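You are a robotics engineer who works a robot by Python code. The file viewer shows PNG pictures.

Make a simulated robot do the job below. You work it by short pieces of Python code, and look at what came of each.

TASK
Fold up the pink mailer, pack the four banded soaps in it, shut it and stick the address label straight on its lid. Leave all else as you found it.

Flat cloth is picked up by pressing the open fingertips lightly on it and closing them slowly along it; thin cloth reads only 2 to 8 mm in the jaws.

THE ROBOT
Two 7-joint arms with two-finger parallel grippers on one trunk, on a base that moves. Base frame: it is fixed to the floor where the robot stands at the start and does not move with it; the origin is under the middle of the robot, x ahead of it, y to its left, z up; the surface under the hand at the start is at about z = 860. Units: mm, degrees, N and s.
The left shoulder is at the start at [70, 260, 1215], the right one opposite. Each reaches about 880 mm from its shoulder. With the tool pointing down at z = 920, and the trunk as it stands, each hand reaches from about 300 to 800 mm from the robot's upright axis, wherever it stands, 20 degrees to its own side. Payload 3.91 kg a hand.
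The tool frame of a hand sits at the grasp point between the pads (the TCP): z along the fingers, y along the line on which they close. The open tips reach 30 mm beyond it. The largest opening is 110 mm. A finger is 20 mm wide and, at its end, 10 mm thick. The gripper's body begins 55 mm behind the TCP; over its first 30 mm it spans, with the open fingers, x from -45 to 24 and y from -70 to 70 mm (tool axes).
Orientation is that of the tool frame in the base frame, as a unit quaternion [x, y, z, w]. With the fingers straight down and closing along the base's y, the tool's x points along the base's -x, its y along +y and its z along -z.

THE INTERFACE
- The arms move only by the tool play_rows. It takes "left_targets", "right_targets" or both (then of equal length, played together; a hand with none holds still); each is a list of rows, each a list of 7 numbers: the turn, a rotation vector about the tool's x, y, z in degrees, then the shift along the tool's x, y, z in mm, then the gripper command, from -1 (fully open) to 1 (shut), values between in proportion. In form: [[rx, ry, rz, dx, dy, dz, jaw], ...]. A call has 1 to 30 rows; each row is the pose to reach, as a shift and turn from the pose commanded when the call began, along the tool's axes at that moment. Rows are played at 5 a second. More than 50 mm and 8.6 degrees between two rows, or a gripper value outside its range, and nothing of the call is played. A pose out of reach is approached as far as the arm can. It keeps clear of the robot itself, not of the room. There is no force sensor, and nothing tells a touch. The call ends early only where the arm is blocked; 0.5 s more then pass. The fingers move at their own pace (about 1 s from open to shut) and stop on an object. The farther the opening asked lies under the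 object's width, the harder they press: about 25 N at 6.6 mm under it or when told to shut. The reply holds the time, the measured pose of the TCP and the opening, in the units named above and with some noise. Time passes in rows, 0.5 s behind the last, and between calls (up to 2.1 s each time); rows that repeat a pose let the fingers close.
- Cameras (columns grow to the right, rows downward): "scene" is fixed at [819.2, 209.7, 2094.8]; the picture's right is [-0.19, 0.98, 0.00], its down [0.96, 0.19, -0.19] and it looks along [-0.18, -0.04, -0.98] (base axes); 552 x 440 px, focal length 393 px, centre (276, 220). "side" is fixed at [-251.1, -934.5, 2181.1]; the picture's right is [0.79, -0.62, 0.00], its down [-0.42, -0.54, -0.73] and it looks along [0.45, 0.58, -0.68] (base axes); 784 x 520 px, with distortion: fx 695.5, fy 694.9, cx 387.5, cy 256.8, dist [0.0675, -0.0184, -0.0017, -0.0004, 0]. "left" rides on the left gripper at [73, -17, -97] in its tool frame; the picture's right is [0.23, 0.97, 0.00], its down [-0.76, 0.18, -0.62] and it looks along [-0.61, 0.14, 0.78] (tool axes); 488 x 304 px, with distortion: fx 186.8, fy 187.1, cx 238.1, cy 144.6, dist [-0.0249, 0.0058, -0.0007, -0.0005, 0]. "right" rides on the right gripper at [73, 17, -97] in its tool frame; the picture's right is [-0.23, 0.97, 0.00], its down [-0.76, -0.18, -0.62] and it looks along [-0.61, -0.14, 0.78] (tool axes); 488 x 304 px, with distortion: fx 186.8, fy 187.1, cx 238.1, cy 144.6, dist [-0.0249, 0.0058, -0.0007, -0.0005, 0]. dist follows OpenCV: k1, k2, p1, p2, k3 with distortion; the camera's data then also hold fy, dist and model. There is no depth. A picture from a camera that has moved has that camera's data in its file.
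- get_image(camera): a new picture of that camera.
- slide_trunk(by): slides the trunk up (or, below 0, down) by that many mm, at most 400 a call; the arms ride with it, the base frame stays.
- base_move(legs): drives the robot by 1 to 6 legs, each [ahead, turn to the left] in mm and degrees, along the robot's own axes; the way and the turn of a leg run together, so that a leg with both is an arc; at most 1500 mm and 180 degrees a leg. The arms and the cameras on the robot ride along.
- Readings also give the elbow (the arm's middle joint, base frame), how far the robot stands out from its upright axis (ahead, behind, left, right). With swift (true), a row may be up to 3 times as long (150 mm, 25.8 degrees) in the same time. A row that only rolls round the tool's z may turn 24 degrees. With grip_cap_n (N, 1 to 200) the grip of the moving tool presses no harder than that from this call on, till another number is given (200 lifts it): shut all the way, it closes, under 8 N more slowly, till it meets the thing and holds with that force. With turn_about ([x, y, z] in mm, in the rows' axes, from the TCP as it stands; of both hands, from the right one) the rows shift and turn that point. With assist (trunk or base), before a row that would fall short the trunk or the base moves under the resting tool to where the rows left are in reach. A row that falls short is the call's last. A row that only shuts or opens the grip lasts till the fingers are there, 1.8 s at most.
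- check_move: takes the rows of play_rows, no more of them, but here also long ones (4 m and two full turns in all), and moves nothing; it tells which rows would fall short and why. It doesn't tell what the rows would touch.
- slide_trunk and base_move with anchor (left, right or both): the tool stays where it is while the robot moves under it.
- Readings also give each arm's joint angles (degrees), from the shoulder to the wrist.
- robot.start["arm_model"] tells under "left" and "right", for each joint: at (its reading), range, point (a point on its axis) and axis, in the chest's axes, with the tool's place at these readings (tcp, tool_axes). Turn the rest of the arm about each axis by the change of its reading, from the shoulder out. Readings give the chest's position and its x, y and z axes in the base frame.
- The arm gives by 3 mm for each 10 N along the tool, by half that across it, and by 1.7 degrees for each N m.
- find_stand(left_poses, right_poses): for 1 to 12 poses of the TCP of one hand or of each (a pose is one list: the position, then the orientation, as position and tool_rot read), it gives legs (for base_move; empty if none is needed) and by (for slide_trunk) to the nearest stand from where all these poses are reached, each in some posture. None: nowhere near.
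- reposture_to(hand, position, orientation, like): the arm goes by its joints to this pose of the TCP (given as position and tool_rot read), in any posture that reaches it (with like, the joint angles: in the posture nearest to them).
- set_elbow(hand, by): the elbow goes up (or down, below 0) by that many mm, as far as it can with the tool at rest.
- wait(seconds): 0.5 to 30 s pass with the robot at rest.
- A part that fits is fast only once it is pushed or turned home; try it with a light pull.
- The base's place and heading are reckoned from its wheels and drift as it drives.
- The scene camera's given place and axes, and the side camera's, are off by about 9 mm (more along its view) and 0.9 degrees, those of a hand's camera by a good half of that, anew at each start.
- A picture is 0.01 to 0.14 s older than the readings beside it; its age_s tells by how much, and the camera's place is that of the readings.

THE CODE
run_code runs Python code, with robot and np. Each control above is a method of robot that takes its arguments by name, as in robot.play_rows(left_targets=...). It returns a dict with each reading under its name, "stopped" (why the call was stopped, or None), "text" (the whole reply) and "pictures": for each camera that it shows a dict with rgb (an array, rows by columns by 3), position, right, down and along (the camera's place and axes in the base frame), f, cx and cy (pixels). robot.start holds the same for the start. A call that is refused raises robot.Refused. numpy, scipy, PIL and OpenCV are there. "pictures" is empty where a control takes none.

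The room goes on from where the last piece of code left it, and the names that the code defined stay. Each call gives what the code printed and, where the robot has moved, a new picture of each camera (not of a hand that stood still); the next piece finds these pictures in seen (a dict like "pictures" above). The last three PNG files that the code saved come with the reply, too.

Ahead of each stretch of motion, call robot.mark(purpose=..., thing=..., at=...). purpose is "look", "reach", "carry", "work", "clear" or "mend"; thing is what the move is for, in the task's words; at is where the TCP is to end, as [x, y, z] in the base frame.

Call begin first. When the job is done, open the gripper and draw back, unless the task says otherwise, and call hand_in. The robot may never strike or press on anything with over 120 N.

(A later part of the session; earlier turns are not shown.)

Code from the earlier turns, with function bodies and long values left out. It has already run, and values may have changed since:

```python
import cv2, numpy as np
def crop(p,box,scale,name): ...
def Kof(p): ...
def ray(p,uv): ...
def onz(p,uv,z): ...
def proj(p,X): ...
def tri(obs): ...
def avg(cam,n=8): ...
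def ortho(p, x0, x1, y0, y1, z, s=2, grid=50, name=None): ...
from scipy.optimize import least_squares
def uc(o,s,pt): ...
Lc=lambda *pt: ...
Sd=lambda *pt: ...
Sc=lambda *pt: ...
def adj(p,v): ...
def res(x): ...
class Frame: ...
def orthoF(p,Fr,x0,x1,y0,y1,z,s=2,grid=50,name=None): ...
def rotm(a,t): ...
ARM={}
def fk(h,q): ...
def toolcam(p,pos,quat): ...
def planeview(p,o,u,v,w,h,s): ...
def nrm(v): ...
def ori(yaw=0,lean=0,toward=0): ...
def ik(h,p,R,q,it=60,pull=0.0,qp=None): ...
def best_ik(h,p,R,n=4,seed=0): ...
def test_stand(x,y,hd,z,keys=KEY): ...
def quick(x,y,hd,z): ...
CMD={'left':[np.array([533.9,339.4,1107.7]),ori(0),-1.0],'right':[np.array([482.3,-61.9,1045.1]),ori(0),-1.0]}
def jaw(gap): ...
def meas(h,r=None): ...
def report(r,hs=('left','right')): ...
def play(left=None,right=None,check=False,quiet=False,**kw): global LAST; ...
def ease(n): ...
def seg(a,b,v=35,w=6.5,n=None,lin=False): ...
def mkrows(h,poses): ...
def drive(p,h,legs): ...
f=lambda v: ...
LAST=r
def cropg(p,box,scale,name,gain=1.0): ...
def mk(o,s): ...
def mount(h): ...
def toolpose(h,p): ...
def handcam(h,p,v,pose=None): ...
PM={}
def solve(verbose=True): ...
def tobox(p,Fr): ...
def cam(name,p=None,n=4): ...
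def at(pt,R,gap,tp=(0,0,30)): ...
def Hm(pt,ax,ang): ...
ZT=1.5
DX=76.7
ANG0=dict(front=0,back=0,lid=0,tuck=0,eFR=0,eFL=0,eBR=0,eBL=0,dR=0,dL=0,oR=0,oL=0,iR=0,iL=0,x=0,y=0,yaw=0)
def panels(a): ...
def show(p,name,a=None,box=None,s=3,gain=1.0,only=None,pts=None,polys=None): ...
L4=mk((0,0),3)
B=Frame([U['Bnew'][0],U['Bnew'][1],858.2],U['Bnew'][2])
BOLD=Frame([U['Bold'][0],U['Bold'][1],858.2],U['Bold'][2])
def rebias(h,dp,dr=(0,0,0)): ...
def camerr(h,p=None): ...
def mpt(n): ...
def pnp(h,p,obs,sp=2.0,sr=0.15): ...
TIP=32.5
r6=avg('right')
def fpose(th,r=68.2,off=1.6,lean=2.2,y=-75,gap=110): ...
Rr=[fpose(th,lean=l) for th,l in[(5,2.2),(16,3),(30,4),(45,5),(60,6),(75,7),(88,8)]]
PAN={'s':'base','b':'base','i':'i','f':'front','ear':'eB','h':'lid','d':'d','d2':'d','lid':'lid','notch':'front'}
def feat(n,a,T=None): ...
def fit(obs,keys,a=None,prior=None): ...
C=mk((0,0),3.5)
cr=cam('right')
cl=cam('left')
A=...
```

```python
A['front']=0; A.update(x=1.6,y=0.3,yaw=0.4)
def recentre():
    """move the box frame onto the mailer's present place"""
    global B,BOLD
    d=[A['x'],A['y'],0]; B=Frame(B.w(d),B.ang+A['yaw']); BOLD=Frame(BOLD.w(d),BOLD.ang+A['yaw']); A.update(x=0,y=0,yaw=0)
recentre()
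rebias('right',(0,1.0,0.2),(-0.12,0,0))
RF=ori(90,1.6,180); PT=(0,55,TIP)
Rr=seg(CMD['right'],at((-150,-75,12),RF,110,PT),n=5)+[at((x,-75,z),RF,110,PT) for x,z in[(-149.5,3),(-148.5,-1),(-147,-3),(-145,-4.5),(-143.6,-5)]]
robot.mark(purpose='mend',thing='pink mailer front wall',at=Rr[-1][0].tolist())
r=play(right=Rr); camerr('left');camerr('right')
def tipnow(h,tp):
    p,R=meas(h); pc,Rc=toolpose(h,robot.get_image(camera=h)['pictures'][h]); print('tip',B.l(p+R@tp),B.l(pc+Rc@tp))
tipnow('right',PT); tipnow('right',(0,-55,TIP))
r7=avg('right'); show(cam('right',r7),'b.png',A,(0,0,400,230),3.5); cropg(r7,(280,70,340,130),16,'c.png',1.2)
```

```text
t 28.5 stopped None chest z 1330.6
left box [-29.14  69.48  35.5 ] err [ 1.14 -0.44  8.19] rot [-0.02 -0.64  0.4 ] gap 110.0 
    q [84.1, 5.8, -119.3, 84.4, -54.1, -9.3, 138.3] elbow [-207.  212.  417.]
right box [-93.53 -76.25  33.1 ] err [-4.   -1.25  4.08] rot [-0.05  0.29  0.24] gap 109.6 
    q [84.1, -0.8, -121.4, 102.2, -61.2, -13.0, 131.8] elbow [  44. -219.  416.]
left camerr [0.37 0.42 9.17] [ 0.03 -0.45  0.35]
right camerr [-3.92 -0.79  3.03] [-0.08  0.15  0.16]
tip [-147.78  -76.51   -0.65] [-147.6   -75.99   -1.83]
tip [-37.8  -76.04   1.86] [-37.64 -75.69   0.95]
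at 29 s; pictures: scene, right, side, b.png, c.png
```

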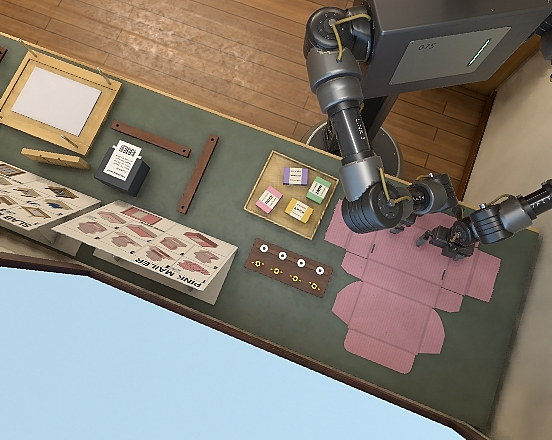

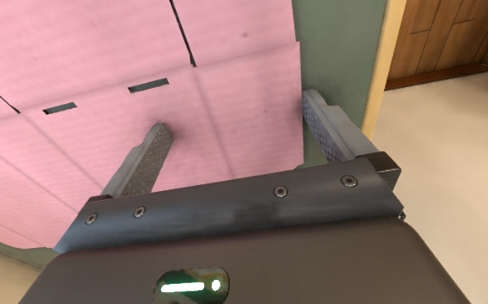

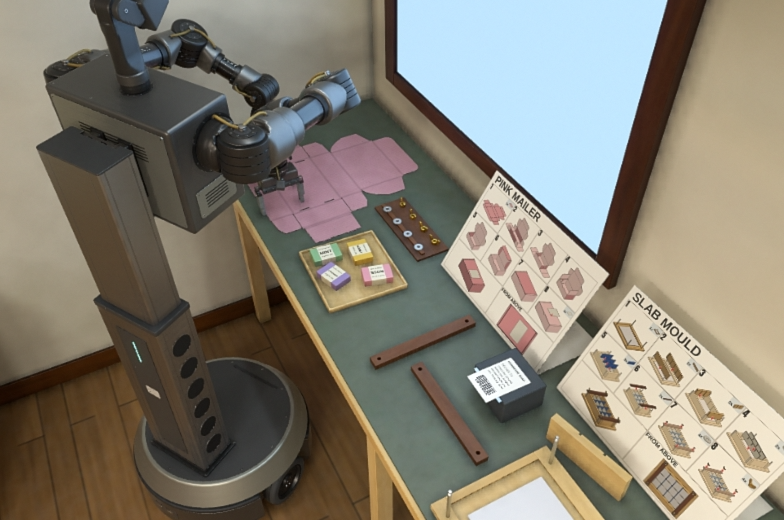

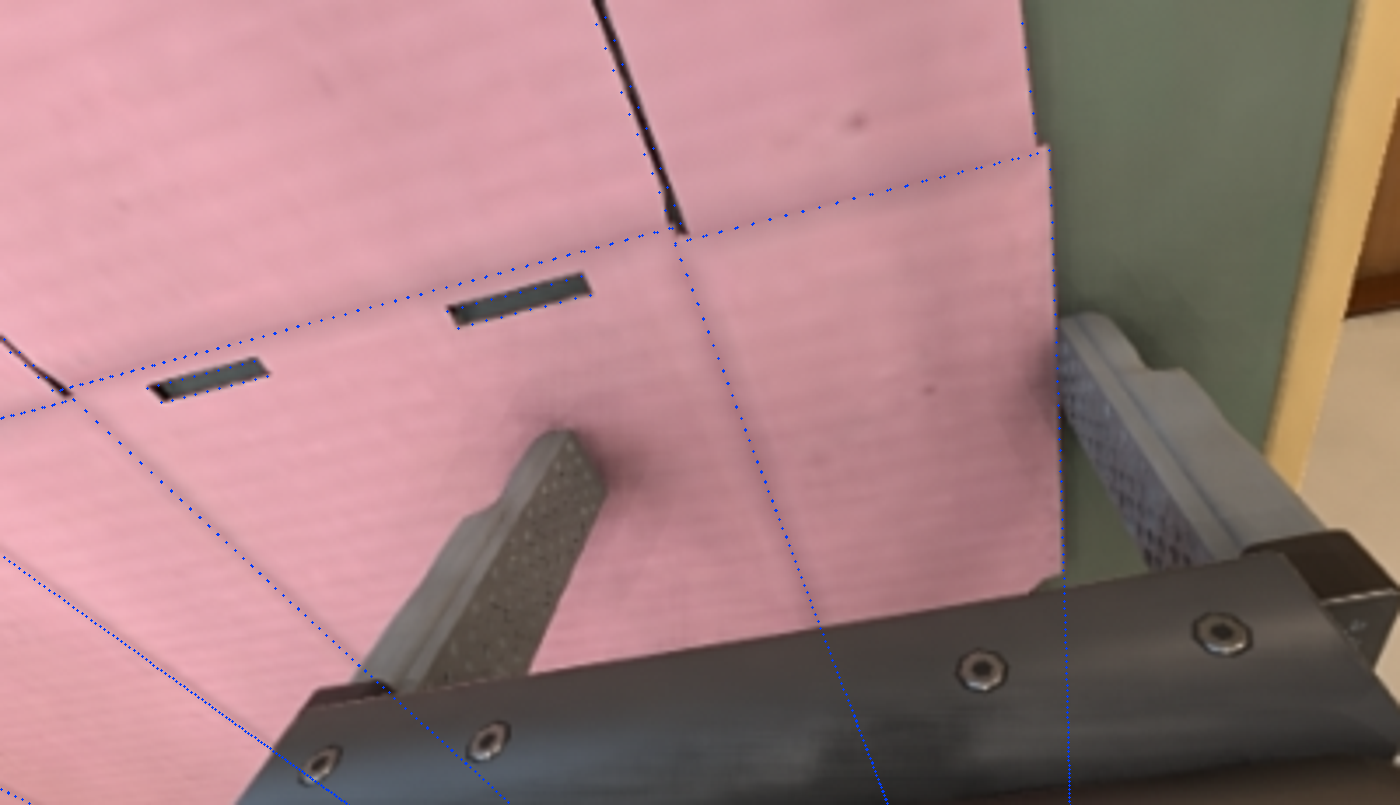

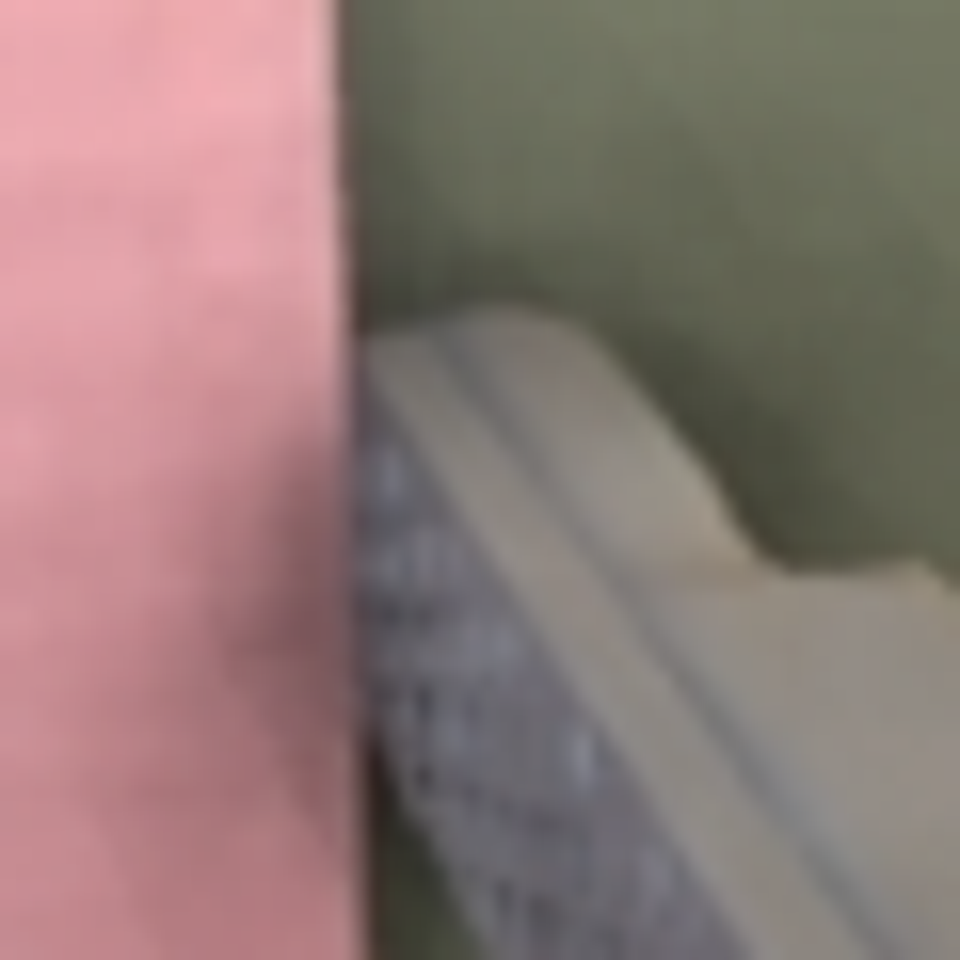

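```python
Rr=[at((x,-75,z),RF,110,PT) for x,z in[(-144.4,-2.5),(-145,0),(-145,3),(-144.8,6)]]
robot.mark(purpose='work',thing='pink mailer front wall',at=Rr[-1][0].tolist())
r=play(right=Rr); camerr('left');camerr('right'); tipnow('right',PT)
r8=avg('right'); show(cam('right',r8),'b.png',A,(0,0,400,230),3.5); cropg(r8,(280,70,340,130),16,'c.png',1.2)
show(cam('left'),'a.png',A,(0,0,488,220),3,1.3)
```

```text
t 29.6 stopped None chest z 1329.2
left box [-29.52  70.93  34.9 ] err [0.77 1.02 7.59] rot [-0.05 -0.3   0.51] gap 110.0 
    q [84.2, 5.8, -119.3, 84.5, -54.3, -9.2, 138.6] elbow [-207.  212.  417.]
right box [-92.64 -76.7   39.6 ] err [-1.91 -1.7  -0.42] rot [-0.14  0.37  0.33] gap 110.0 
    q [84.8, -0.5, -120.8, 103.1, -61.8, -12.5, 132.3] elbow [  45. -221.  422.]
left camerr [ 0.81 -0.35  8.77] [-0.05 -0.27  0.5 ]
right camerr [-2.7  -1.07  0.41] [0.01 0.25 0.23]
tip [-146.92  -77.09    5.93] [-147.64  -76.29    6.64]
at 30 s; pictures: scene, right, side, b.png, c.png, a.png
```

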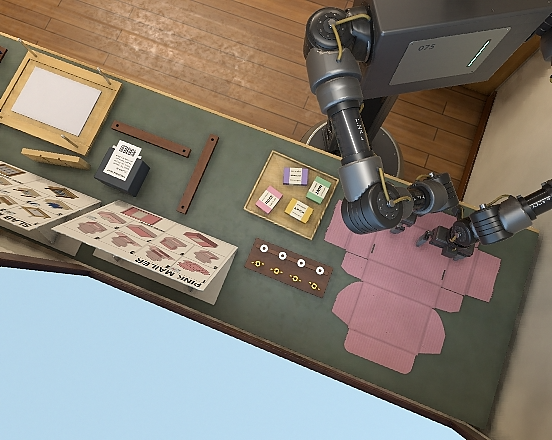

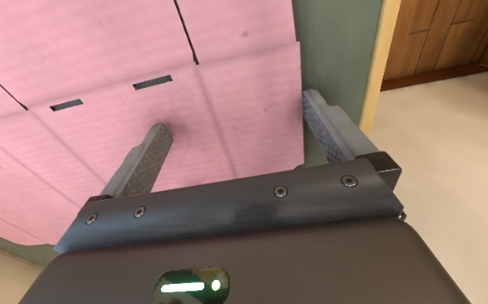

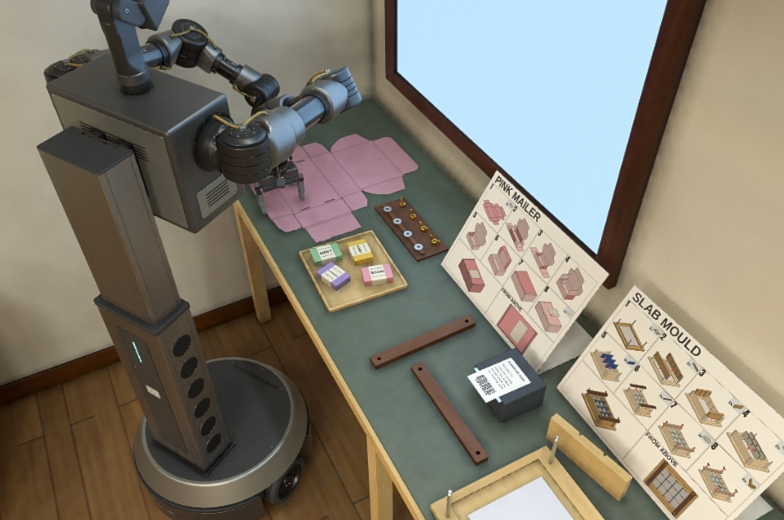

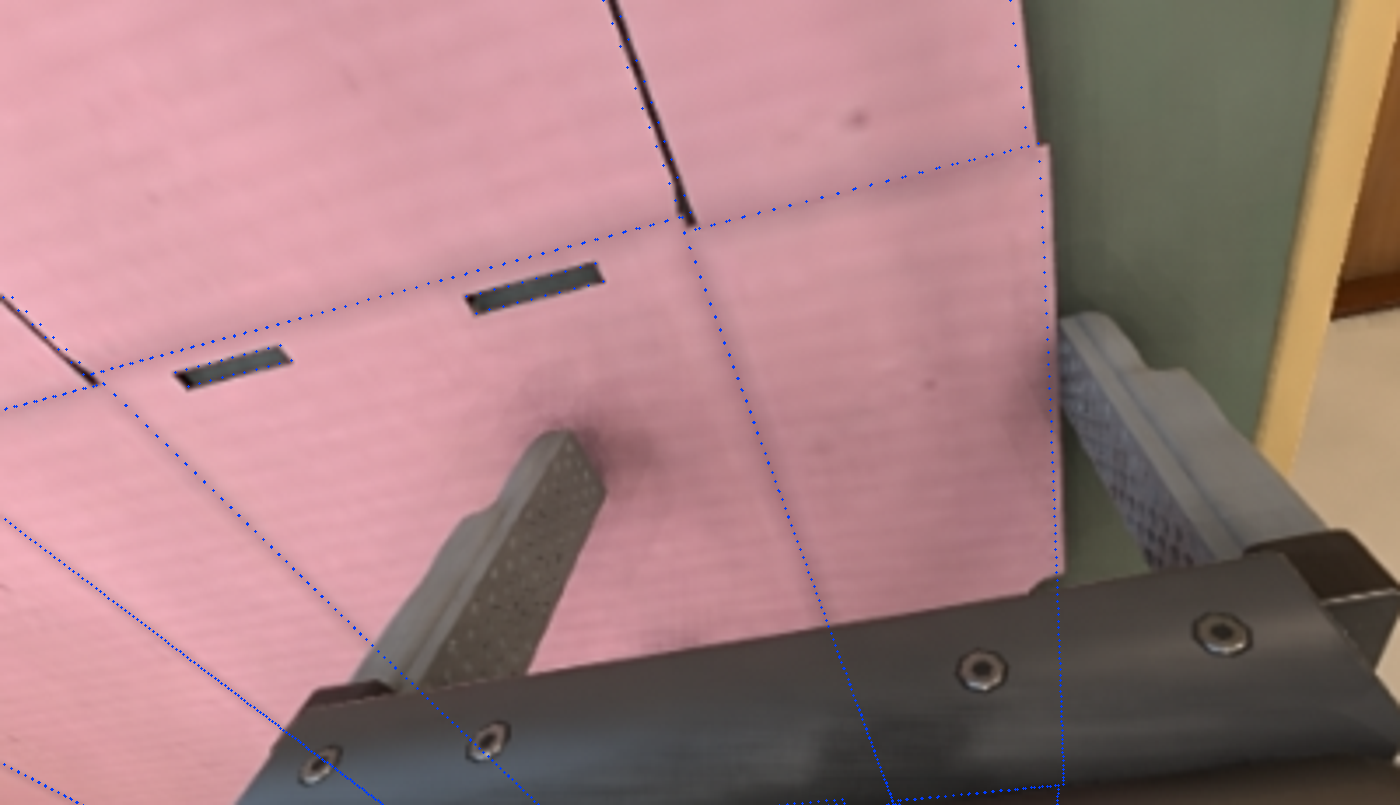

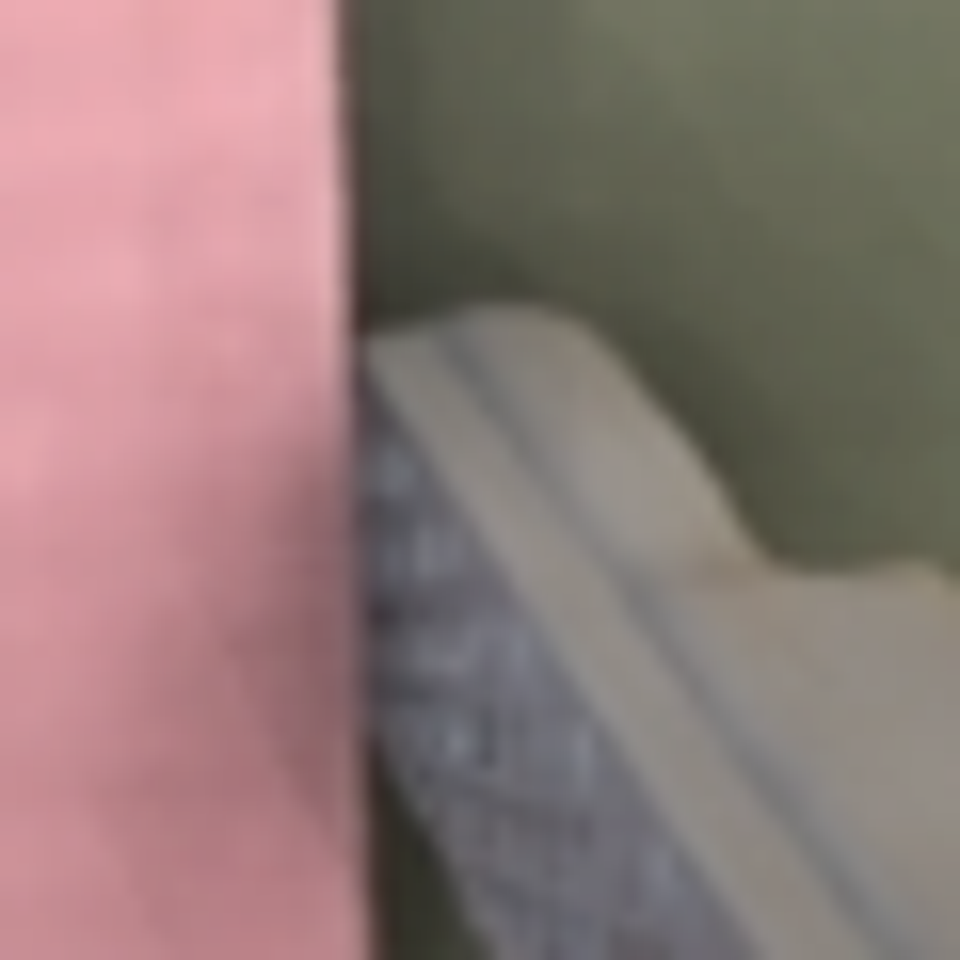

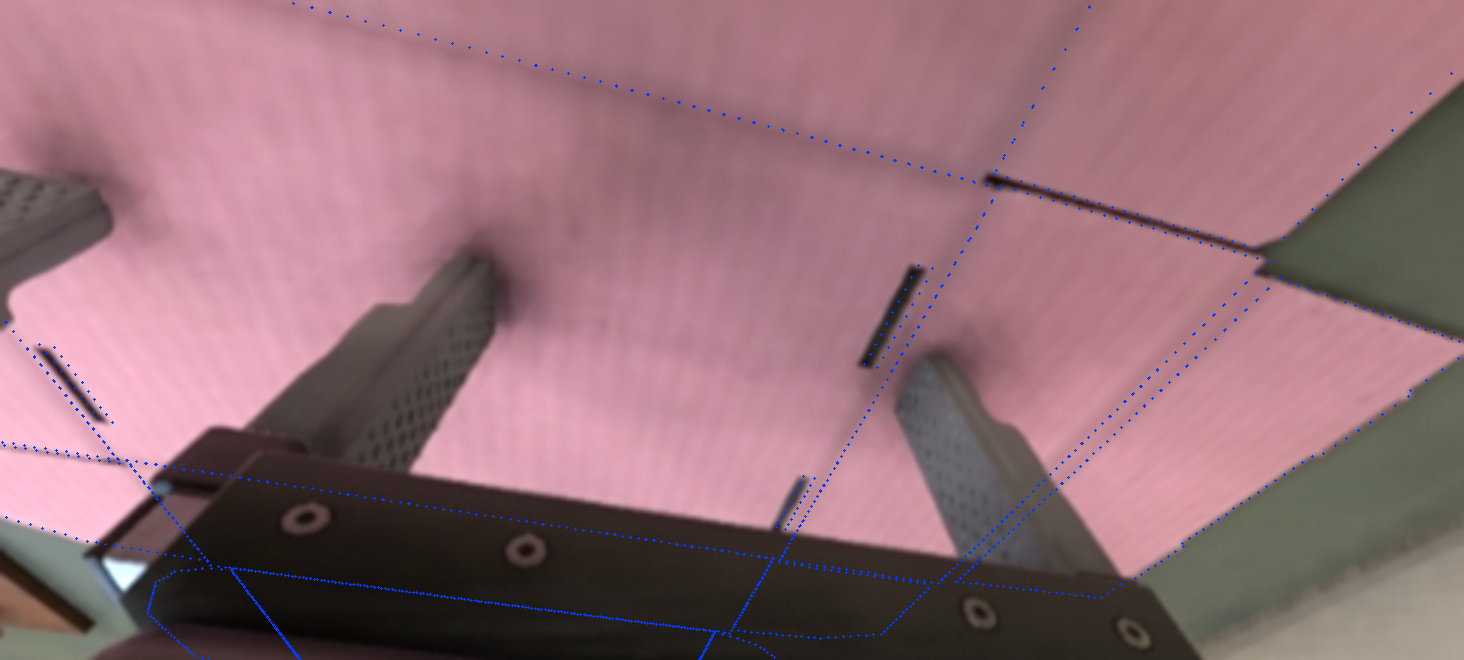

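```python
def fpose(th,r=68.2,off=2.0,lean=1.6,y=-75,gap=110):
    t=np.radians(th); R=ori(90,lean,180)
    return at((-DX-r*np.cos(t)-off*np.sin(t),y,1.0+r*np.sin(t)-off*np.cos(t)),R,gap,(0,gap/2,TIP))
Rr=[fpose(th) for th in(9,13,17,21,25)]
robot.mark(purpose='work',thing='pink mailer front wall',at=Rr[-1][0].tolist())
r=play(right=Rr); camerr('left');camerr('right'); tipnow('right',PT)
r9=avg('right'); show(cam('right',r9),'b.png',{**A,'front':24},(0,0,400,230),3.5); cropg(r9,(280,70,340,130),16,'c.png',1.2)
show(cam('left'),'a.png',{**A,'front':24},(0,0,488,220),3,1.3)
```

```text
t 31.0 stopped None chest z 1328.7
left box [-29.42  70.95  34.8 ] err [0.87 1.04 7.49] rot [-0.07 -0.18  0.63] gap 110.0 
    q [84.2, 5.8, -119.3, 84.6, -54.3, -9.2, 138.7] elbow [-207.  212.  417.]
right box [-85.47 -76.39  62.4 ] err [-0.19 -1.39  0.37] rot [0.06 0.06 0.08] gap 109.8 
    q [87.5, 0.6, -119.1, 105.4, -63.5, -10.9, 133.5] elbow [  54. -220.  436.]
left camerr [ 0.98 -0.42  8.71] [-0.05 -0.16  0.55]
right camerr [-0.47 -1.25 -0.05] [-0.02 -0.    0.15]
tip [-139.58  -76.43   28.43] [-139.83  -76.4    27.96]
at 31 s; pictures: scene, right, side, b.png, c.png, a.png
```

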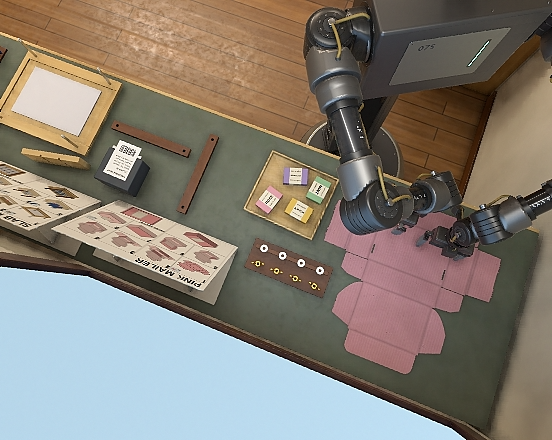

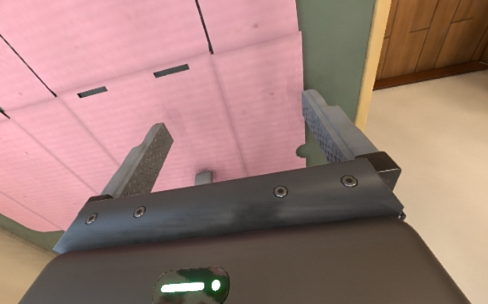

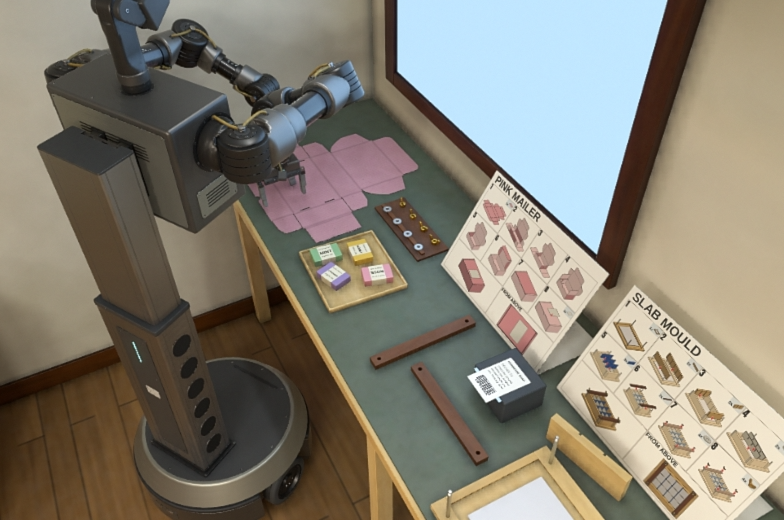

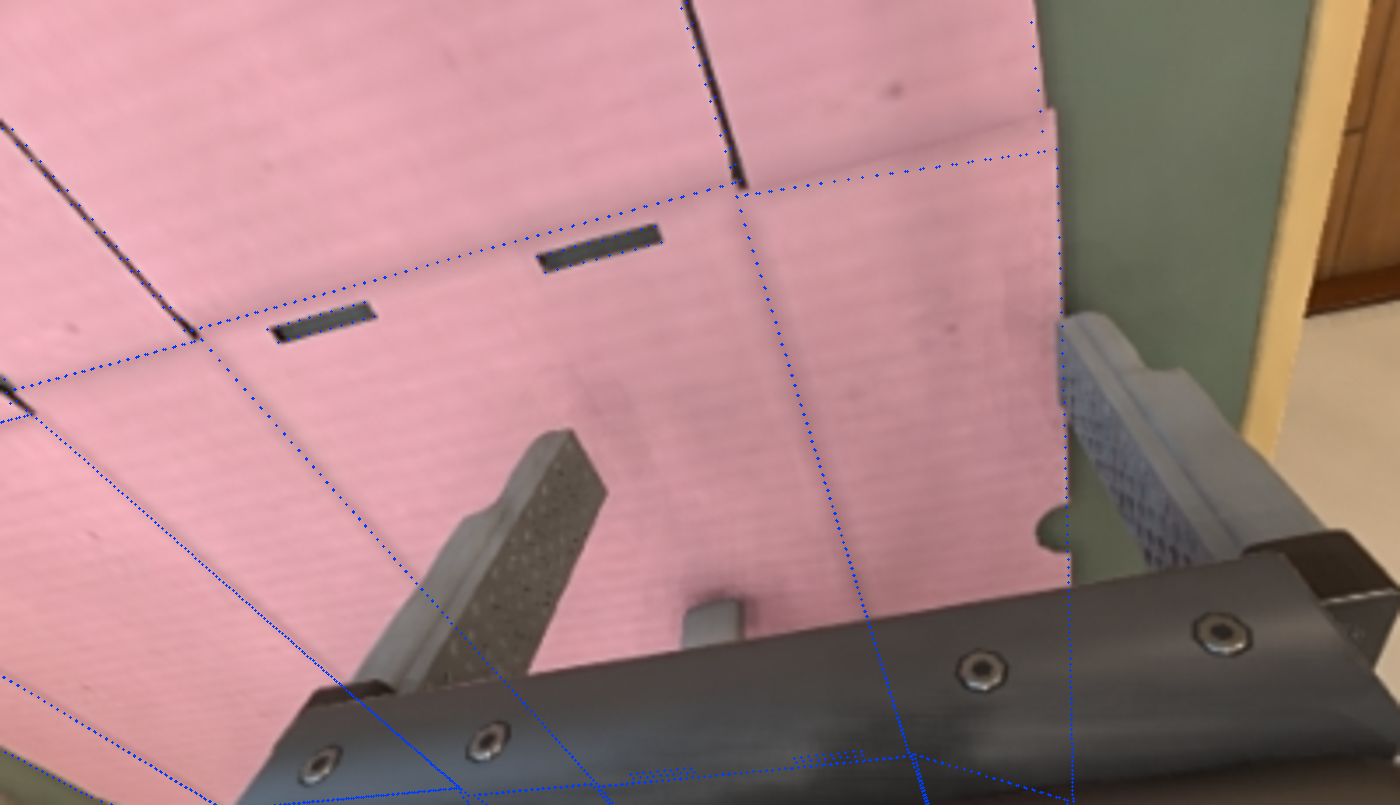

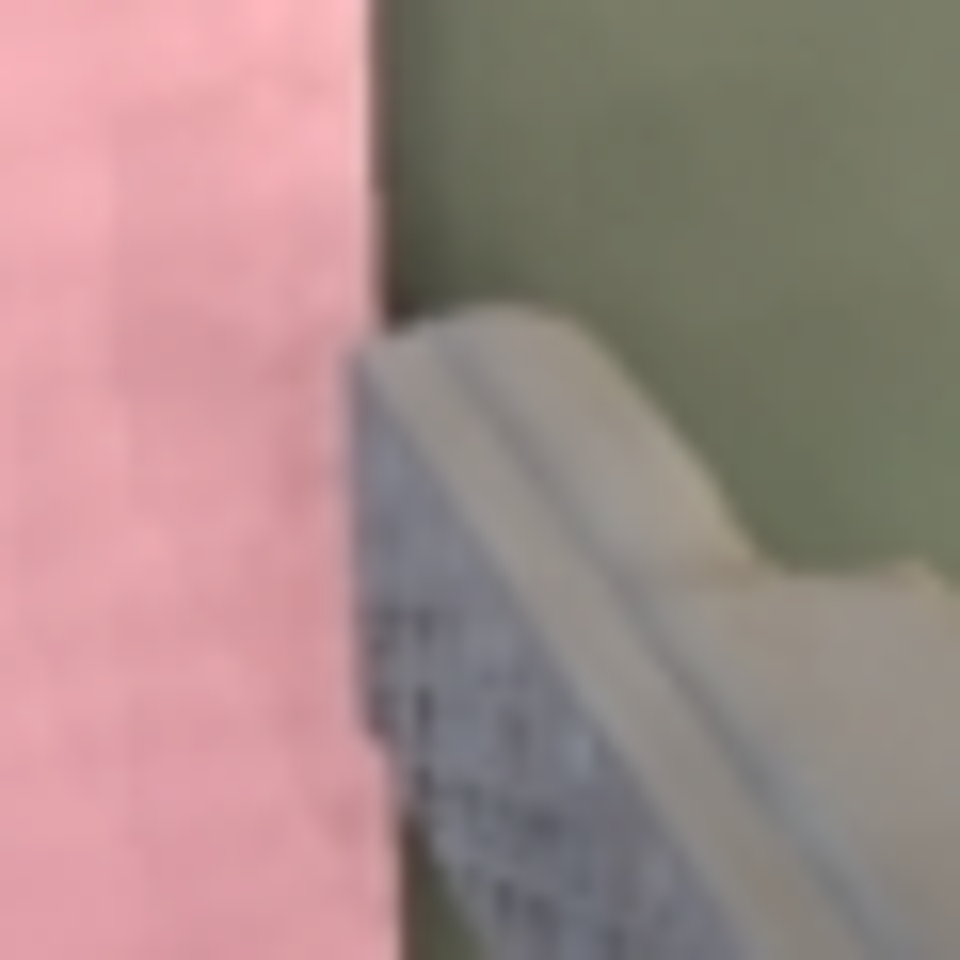

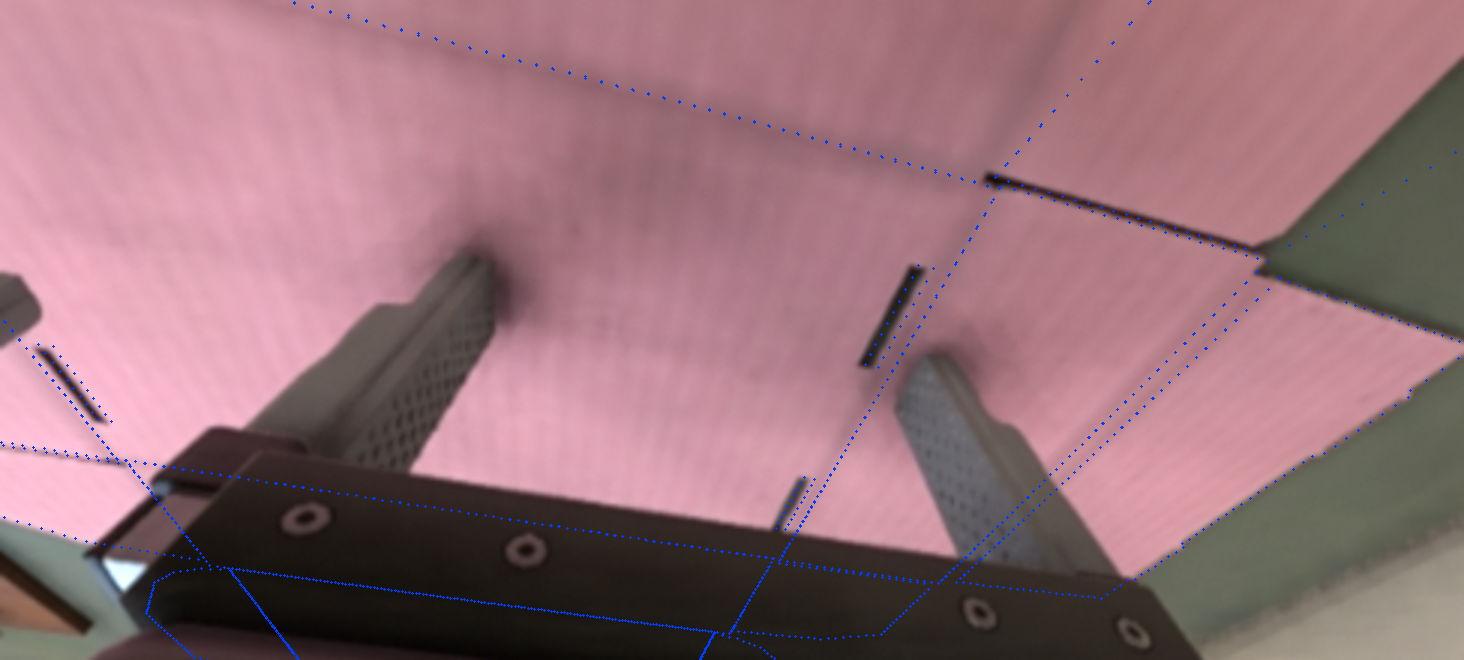

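```python
c9=cam('right',r9)
im=ortho(c9,-240,-120,-170,0,0,6,10,'a.png')
def chest(r=None):
    r=r or LAST; return np.array(r['chest position']),np.array(r['chest axes']).T
def track(h,poses,q=None,pull=0.05,pr=True,r=None):
    c,Rc=chest(r); q=np.array((r or LAST)[h+'_joint angles'] if q is None else q,float); lo,hi=ARM[h]['lim'].T; out=[]
    for p,R,_ in poses:
        q,e,pts=ik(h,(p-c)@Rc,Rc.T@R,q,12,pull); out.append((q,e,B.l(pts@Rc.T+c)))
    if pr:
        mg=np.array([np.minimum(o[0]-lo,hi-o[0]) for o in out]); i=mg.min(1).argmin()
        print(h,'maxerr %.1f'%max(o[1] for o in out),'min margin',np.round(mg.min(0)),'end q',np.round(out[-1][0]),'elbow',np.round(out[-1][2][3]),'max elbow y',round(max(o[2][3][1] for o in out)))
    return out
for lean in(10,20,30):
    P=at((-215,-75,-12),ori(90,lean,180),110,PT); Rr=seg(CMD['right'],P,n=8)
    track('right',Rr); play(right=Rr,check=True)
```

```text
right maxerr 0.0 min margin [84.  9. 27. 37.  9. 93. 19.] end q [  80.  -14. -120.  107.  -75.  -22.  153.] elbow [ -17. -157.  390.] max elbow y -157
every row is in reach
right maxerr 0.0 min margin [83.  0. 22. 36.  1. 92.  7.] end q [  80.  -23. -125.  107.  -83.  -23.  165.] elbow [ -64. -120.  397.] max elbow y -120
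every row is in reach
right maxerr 64.4 min margin [83.  0. 20. 33.  0. 89.  0.] end q [  82.  -23. -127.  111.  -84.  -26.  172.] elbow [ -63. -119.  404.] max elbow y -118
right hand would fall short: row 6, 7, 8 (row 6: joint 2, 5 at its end (1 is at the shoulder); short by 5.0 mm and 1.0 degrees; the last pose is in reach with the trunk moved by 50.0 mm; with assist the robot looks for a place from which the rows are in reach)
at 31 s; pictures: scene, side, a.png
```

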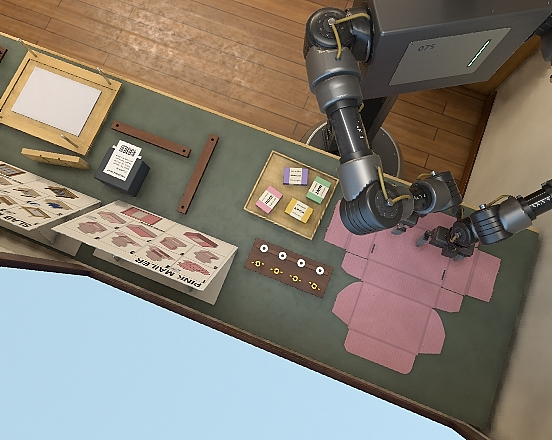

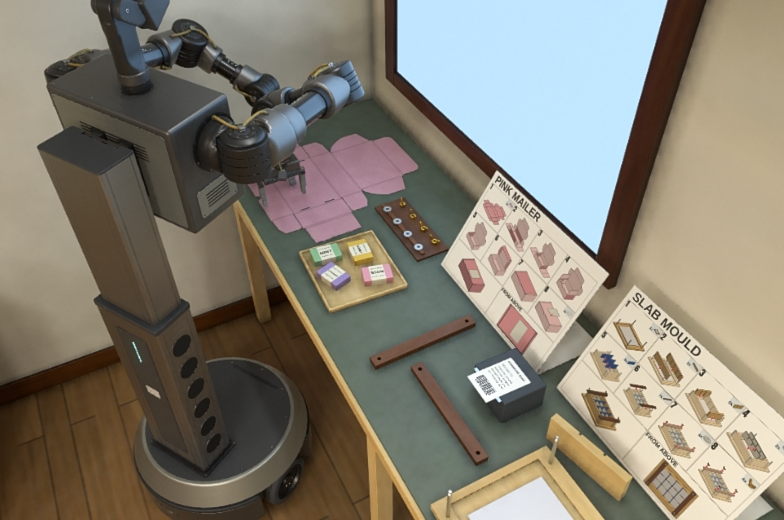

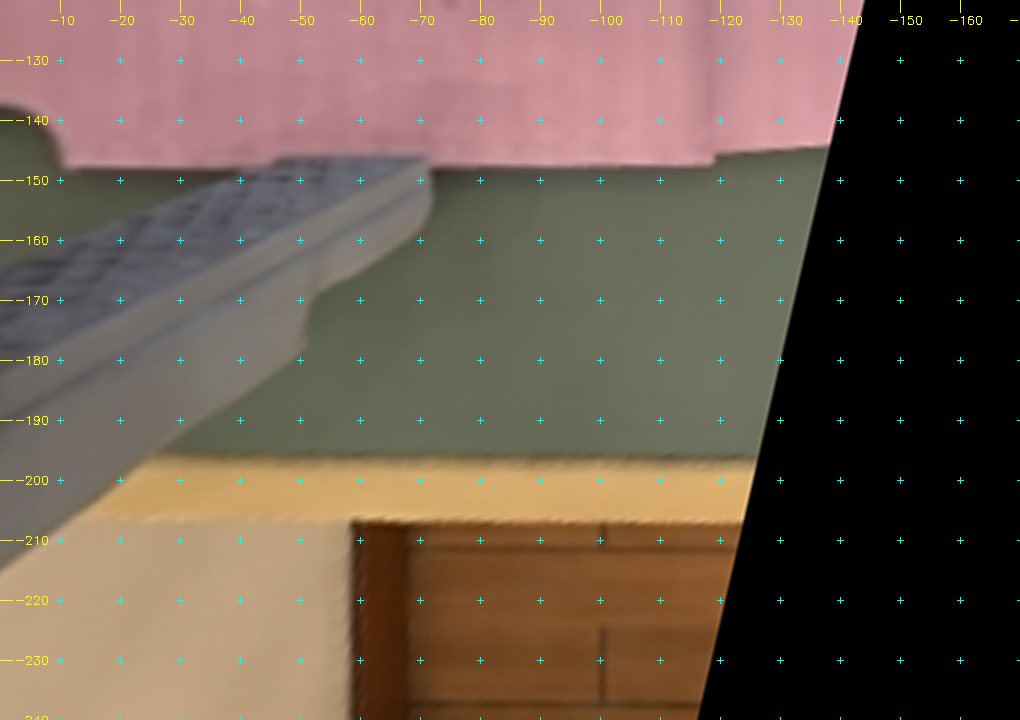

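```python
rebias('right',(0,-1.0,0),(0.05,0,0.08))
def shift(P,d,j=None): return (P[0]+B.v(d),P[1],P[2] if j is None else j)
L0=tuple(CMD['left'])
Lr=[shift(L0,(0,0,4))]+[shift(L0,(-72*s,0,4)) for s in ease(7)]+[shift(L0,(-71,0,2))]
RF=ori(90,14,180)
Rr=seg(CMD['right'],at((-228,-85,18),RF,110,PT),n=6)+seg(at((-228,-85,18),RF,110,PT),at((-224,-85,-10),RF,110,PT),n=3)
play(Lr,Rr,check=True)
robot.mark(purpose='work',thing='pink mailer',at=Lr[-1][0].tolist())
r=play(Lr,Rr); camerr('left');camerr('right')
A['x']=-71
cr=cam('right'); cl=cam('left'); show(cr,'b.png',A,(0,0,400,230),3.5); show(cl,'a.png',A,(0,0,488,220),3,1.3)
```

```text
every row is in reach
t 34.0 stopped None chest z 1332.1
left box [-98.03  69.15  34.9 ] err [ 3.25 -0.76  5.59] rot [-0.   -0.52  0.06] gap 109.9 
    q [84.0, 12.1, -120.4, 101.3, -54.9, -18.6, 145.7] elbow [-232.  248.  420.]
right box [-179.32  -84.18   34.7 ] err [-0.82  0.82 -0.14] rot [0.13 0.14 0.02] gap 109.8 
    q [81.7, -19.5, -125.1, 109.4, -75.5, -22.7, 162.2] elbow [ -42. -132.  405.]
left camerr [ 2.62 -0.84  7.94] [-0.03 -0.51  0.12]
right camerr [-0.19  0.46  0.4 ] [ 0.15 -0.02  0.05]
at 34 s; pictures: scene, right, left, side, b.png, a.png
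```

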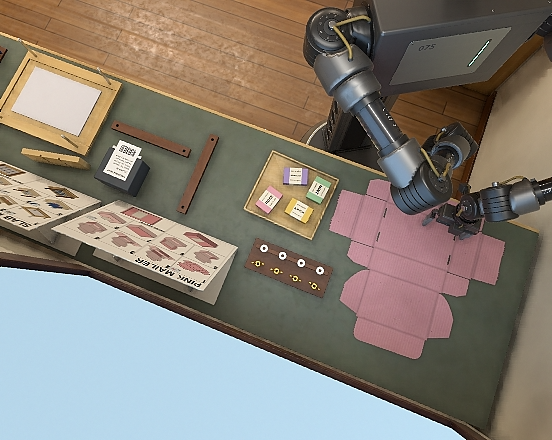

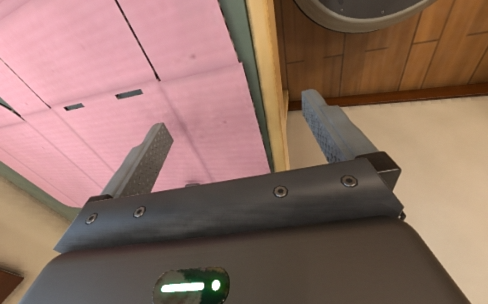

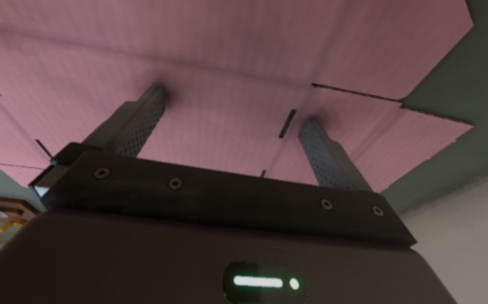

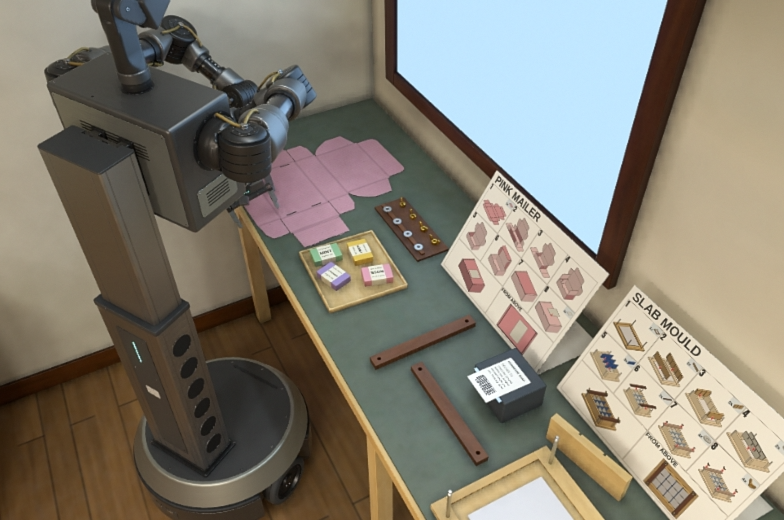

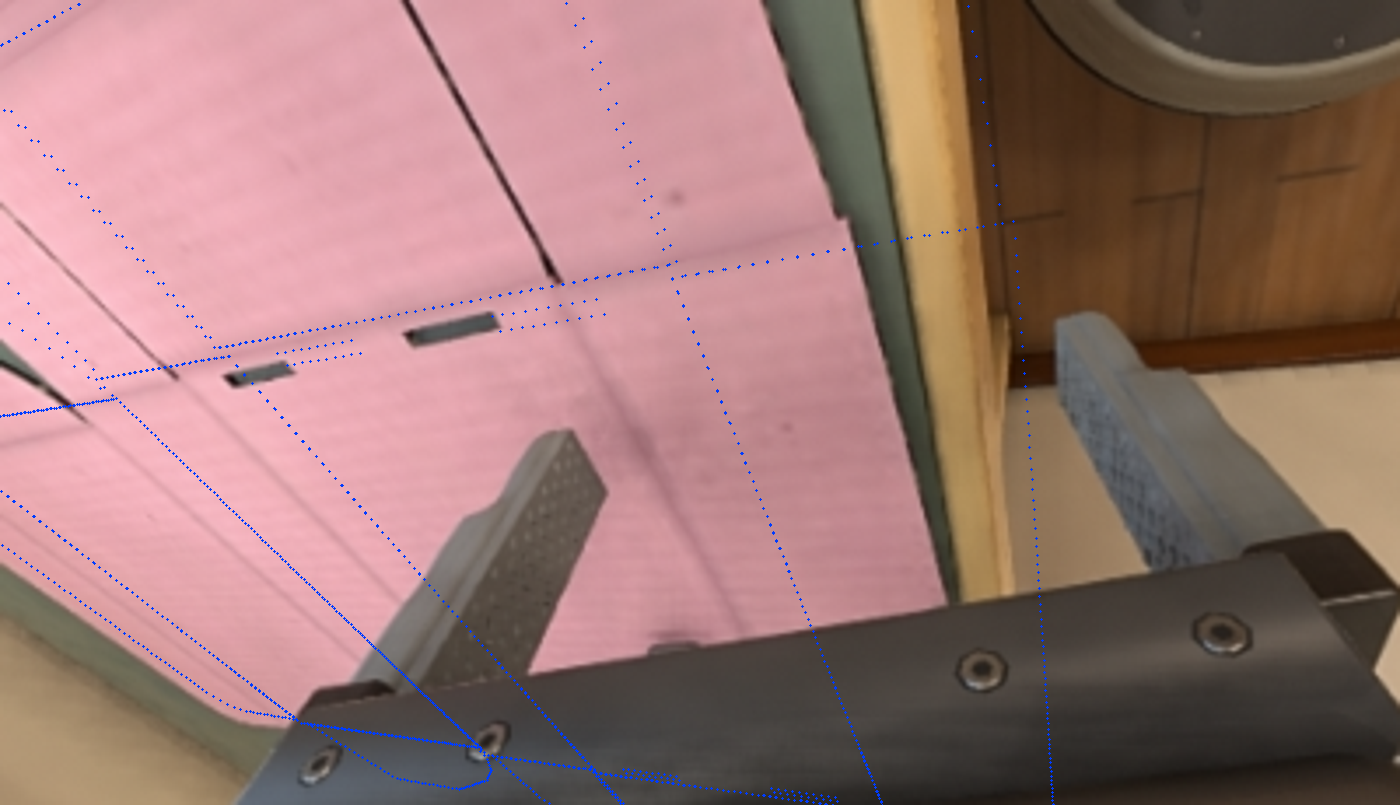

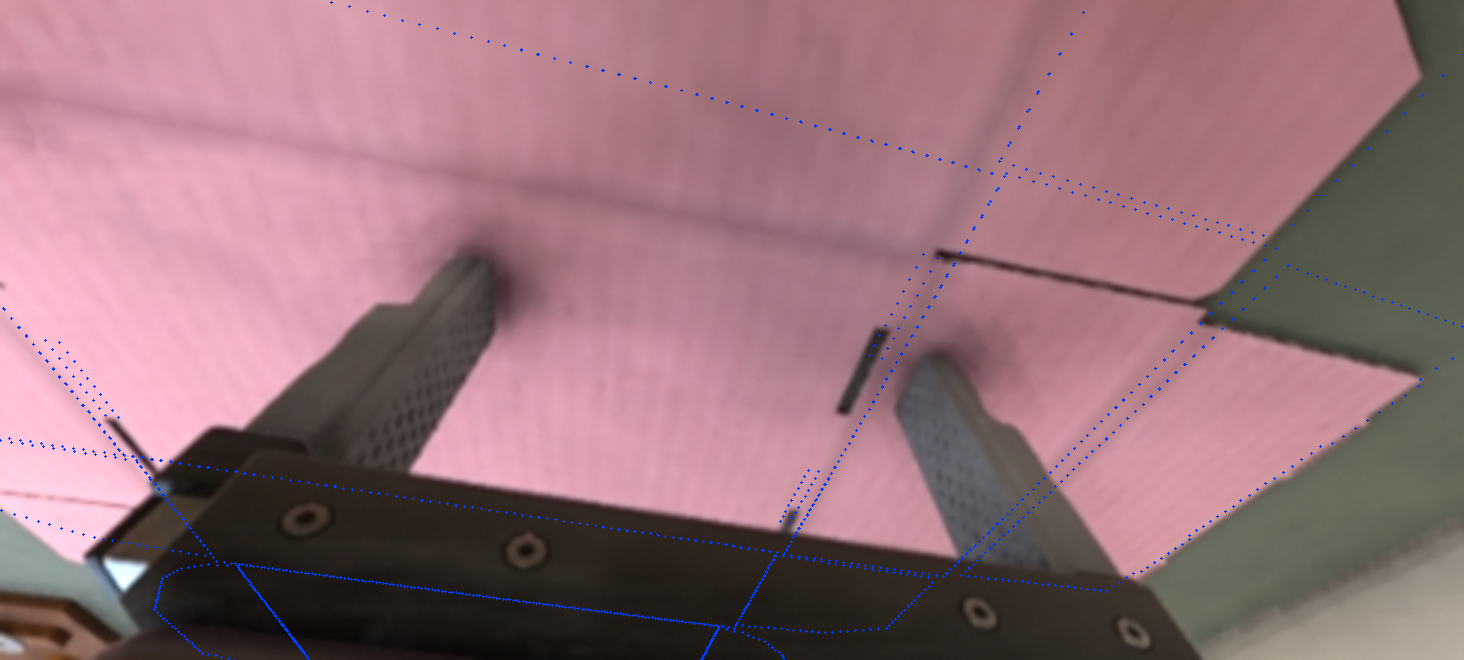

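```python
A=fit([(cr,dict(fR=C(847,218),sRF=C(452,329),sRB=C(259,374),bRF=C(560,283),bRB=C(179,378))),(cl,dict(sLF=L4(862,371),bLF=L4(937,254),iLF=L4(1421,378)))],['x','y','yaw'],{**A,'x':-42})
show(cam('scene'),'c.png',A,(290,155,520,385),5)
print(panels(A)[1]['front'],panels(A)[1]['iR'])
```

```text
{'x': np.float64(-45.7), 'y': np.float64(0.9), 'yaw': np.float64(2.2)} res [-0.2  0.7 -0.2 -0.2 -0.4 -0.6 -0.2  0.6 -0.9 -0.5  0.8 -0.2  1.  -0.6 -1.1 -1.2]
[[-117.76 -119.86    1.5 ]
 [-188.01 -122.61    1.5 ]
 [-197.22  112.81    1.5 ]
 [-126.98  115.56    1.5 ]] [[-112.2  -200.5     1.5 ]
 [-106.   -269.51    1.5 ]
 [ -90.21 -268.9     1.5 ]
 [ -88.13 -271.02    1.5 ]
 [ -63.15 -270.04    1.5 ]
 [ -61.23 -267.76    1.5 ]
 [  -9.27 -265.73    1.5 ]
 [  -7.19 -267.85    1.5 ]
 [  17.79 -266.87    1.5 ]
 [  19.71 -264.59    1.5 ]
 [  35.49 -263.97    1.5 ]
 [  36.28 -194.69    1.5 ]]
at 34 s; pictures: c.png
```

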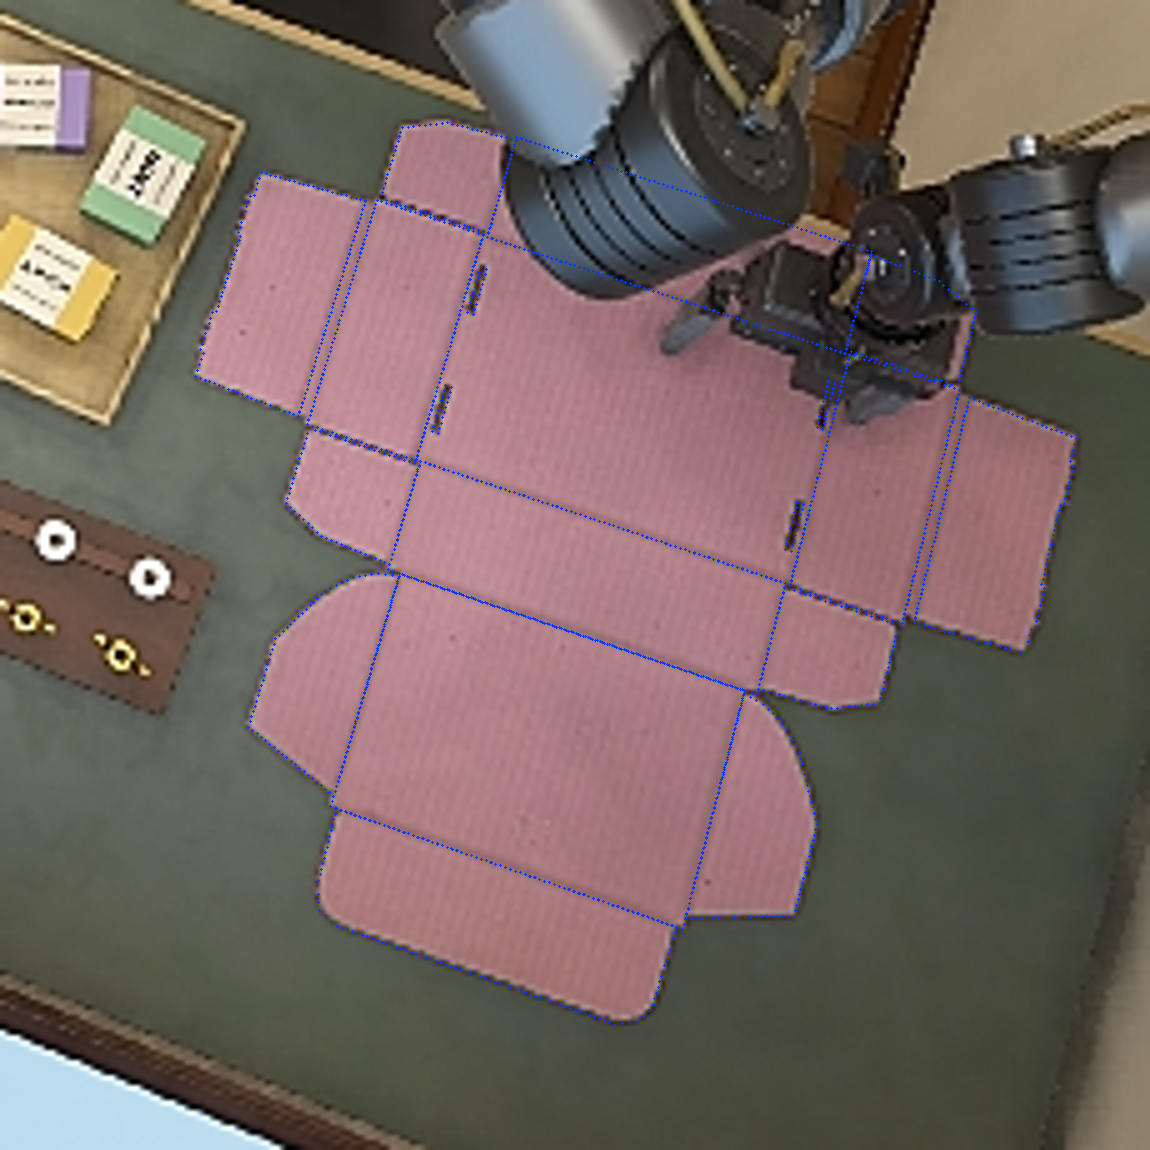

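```python
RH=ori(0,4,180); TC=(0,0,TIP)
Lr=[at((-94,70,8),ori(0,7,180),110,TC),at((-78,70,12),ori(0,5.5,180),110,TC),at((-62,70,8),RH,110,TC),at((-61,70,0),RH,110,TC),at((-61,70,-4.5),RH,110,TC)]
Lr+=[at((-61-34*s,70,-4.5),RH,110,TC) for s in ease(5)]+[at((-93,70,-4.5),RH,110,TC)]
robot.mark(purpose='mend',thing='pink mailer',at=Lr[-1][0].tolist())
r=play(Lr); camerr('left');camerr('right')
A['x']=-75
cr=cam('right'); cl=cam('left'); show(cr,'b.png',A,(0,0,400,230),3.5); show(cl,'a.png',A,(0,0,488,220),3,1.3)
```

```text
t 36.3 stopped None chest z 1331.0
left box [-91.77  66.65  35.9 ] err [ 3.49 -3.35  7.98] rot [-0.03 -0.84  0.25] gap 110.0 
    q [84.5, 10.0, -120.0, 97.0, -57.0, -12.9, 145.4] elbow [-221.  240.  420.]
right box [-179.3   -84.28   34.5 ] err [-0.81  0.72 -0.34] rot [0.13 0.14 0.02] gap 109.8 
    q [81.8, -19.5, -124.9, 109.6, -75.6, -22.6, 162.3] elbow [ -42. -132.  405.]
left camerr [ 2.89 -2.74  7.48] [-0.04 -0.78  0.23]
right camerr [-0.22  0.38  0.29] [ 0.14 -0.01  0.08]
at 36 s; pictures: scene, left, side, b.png, a.png
```

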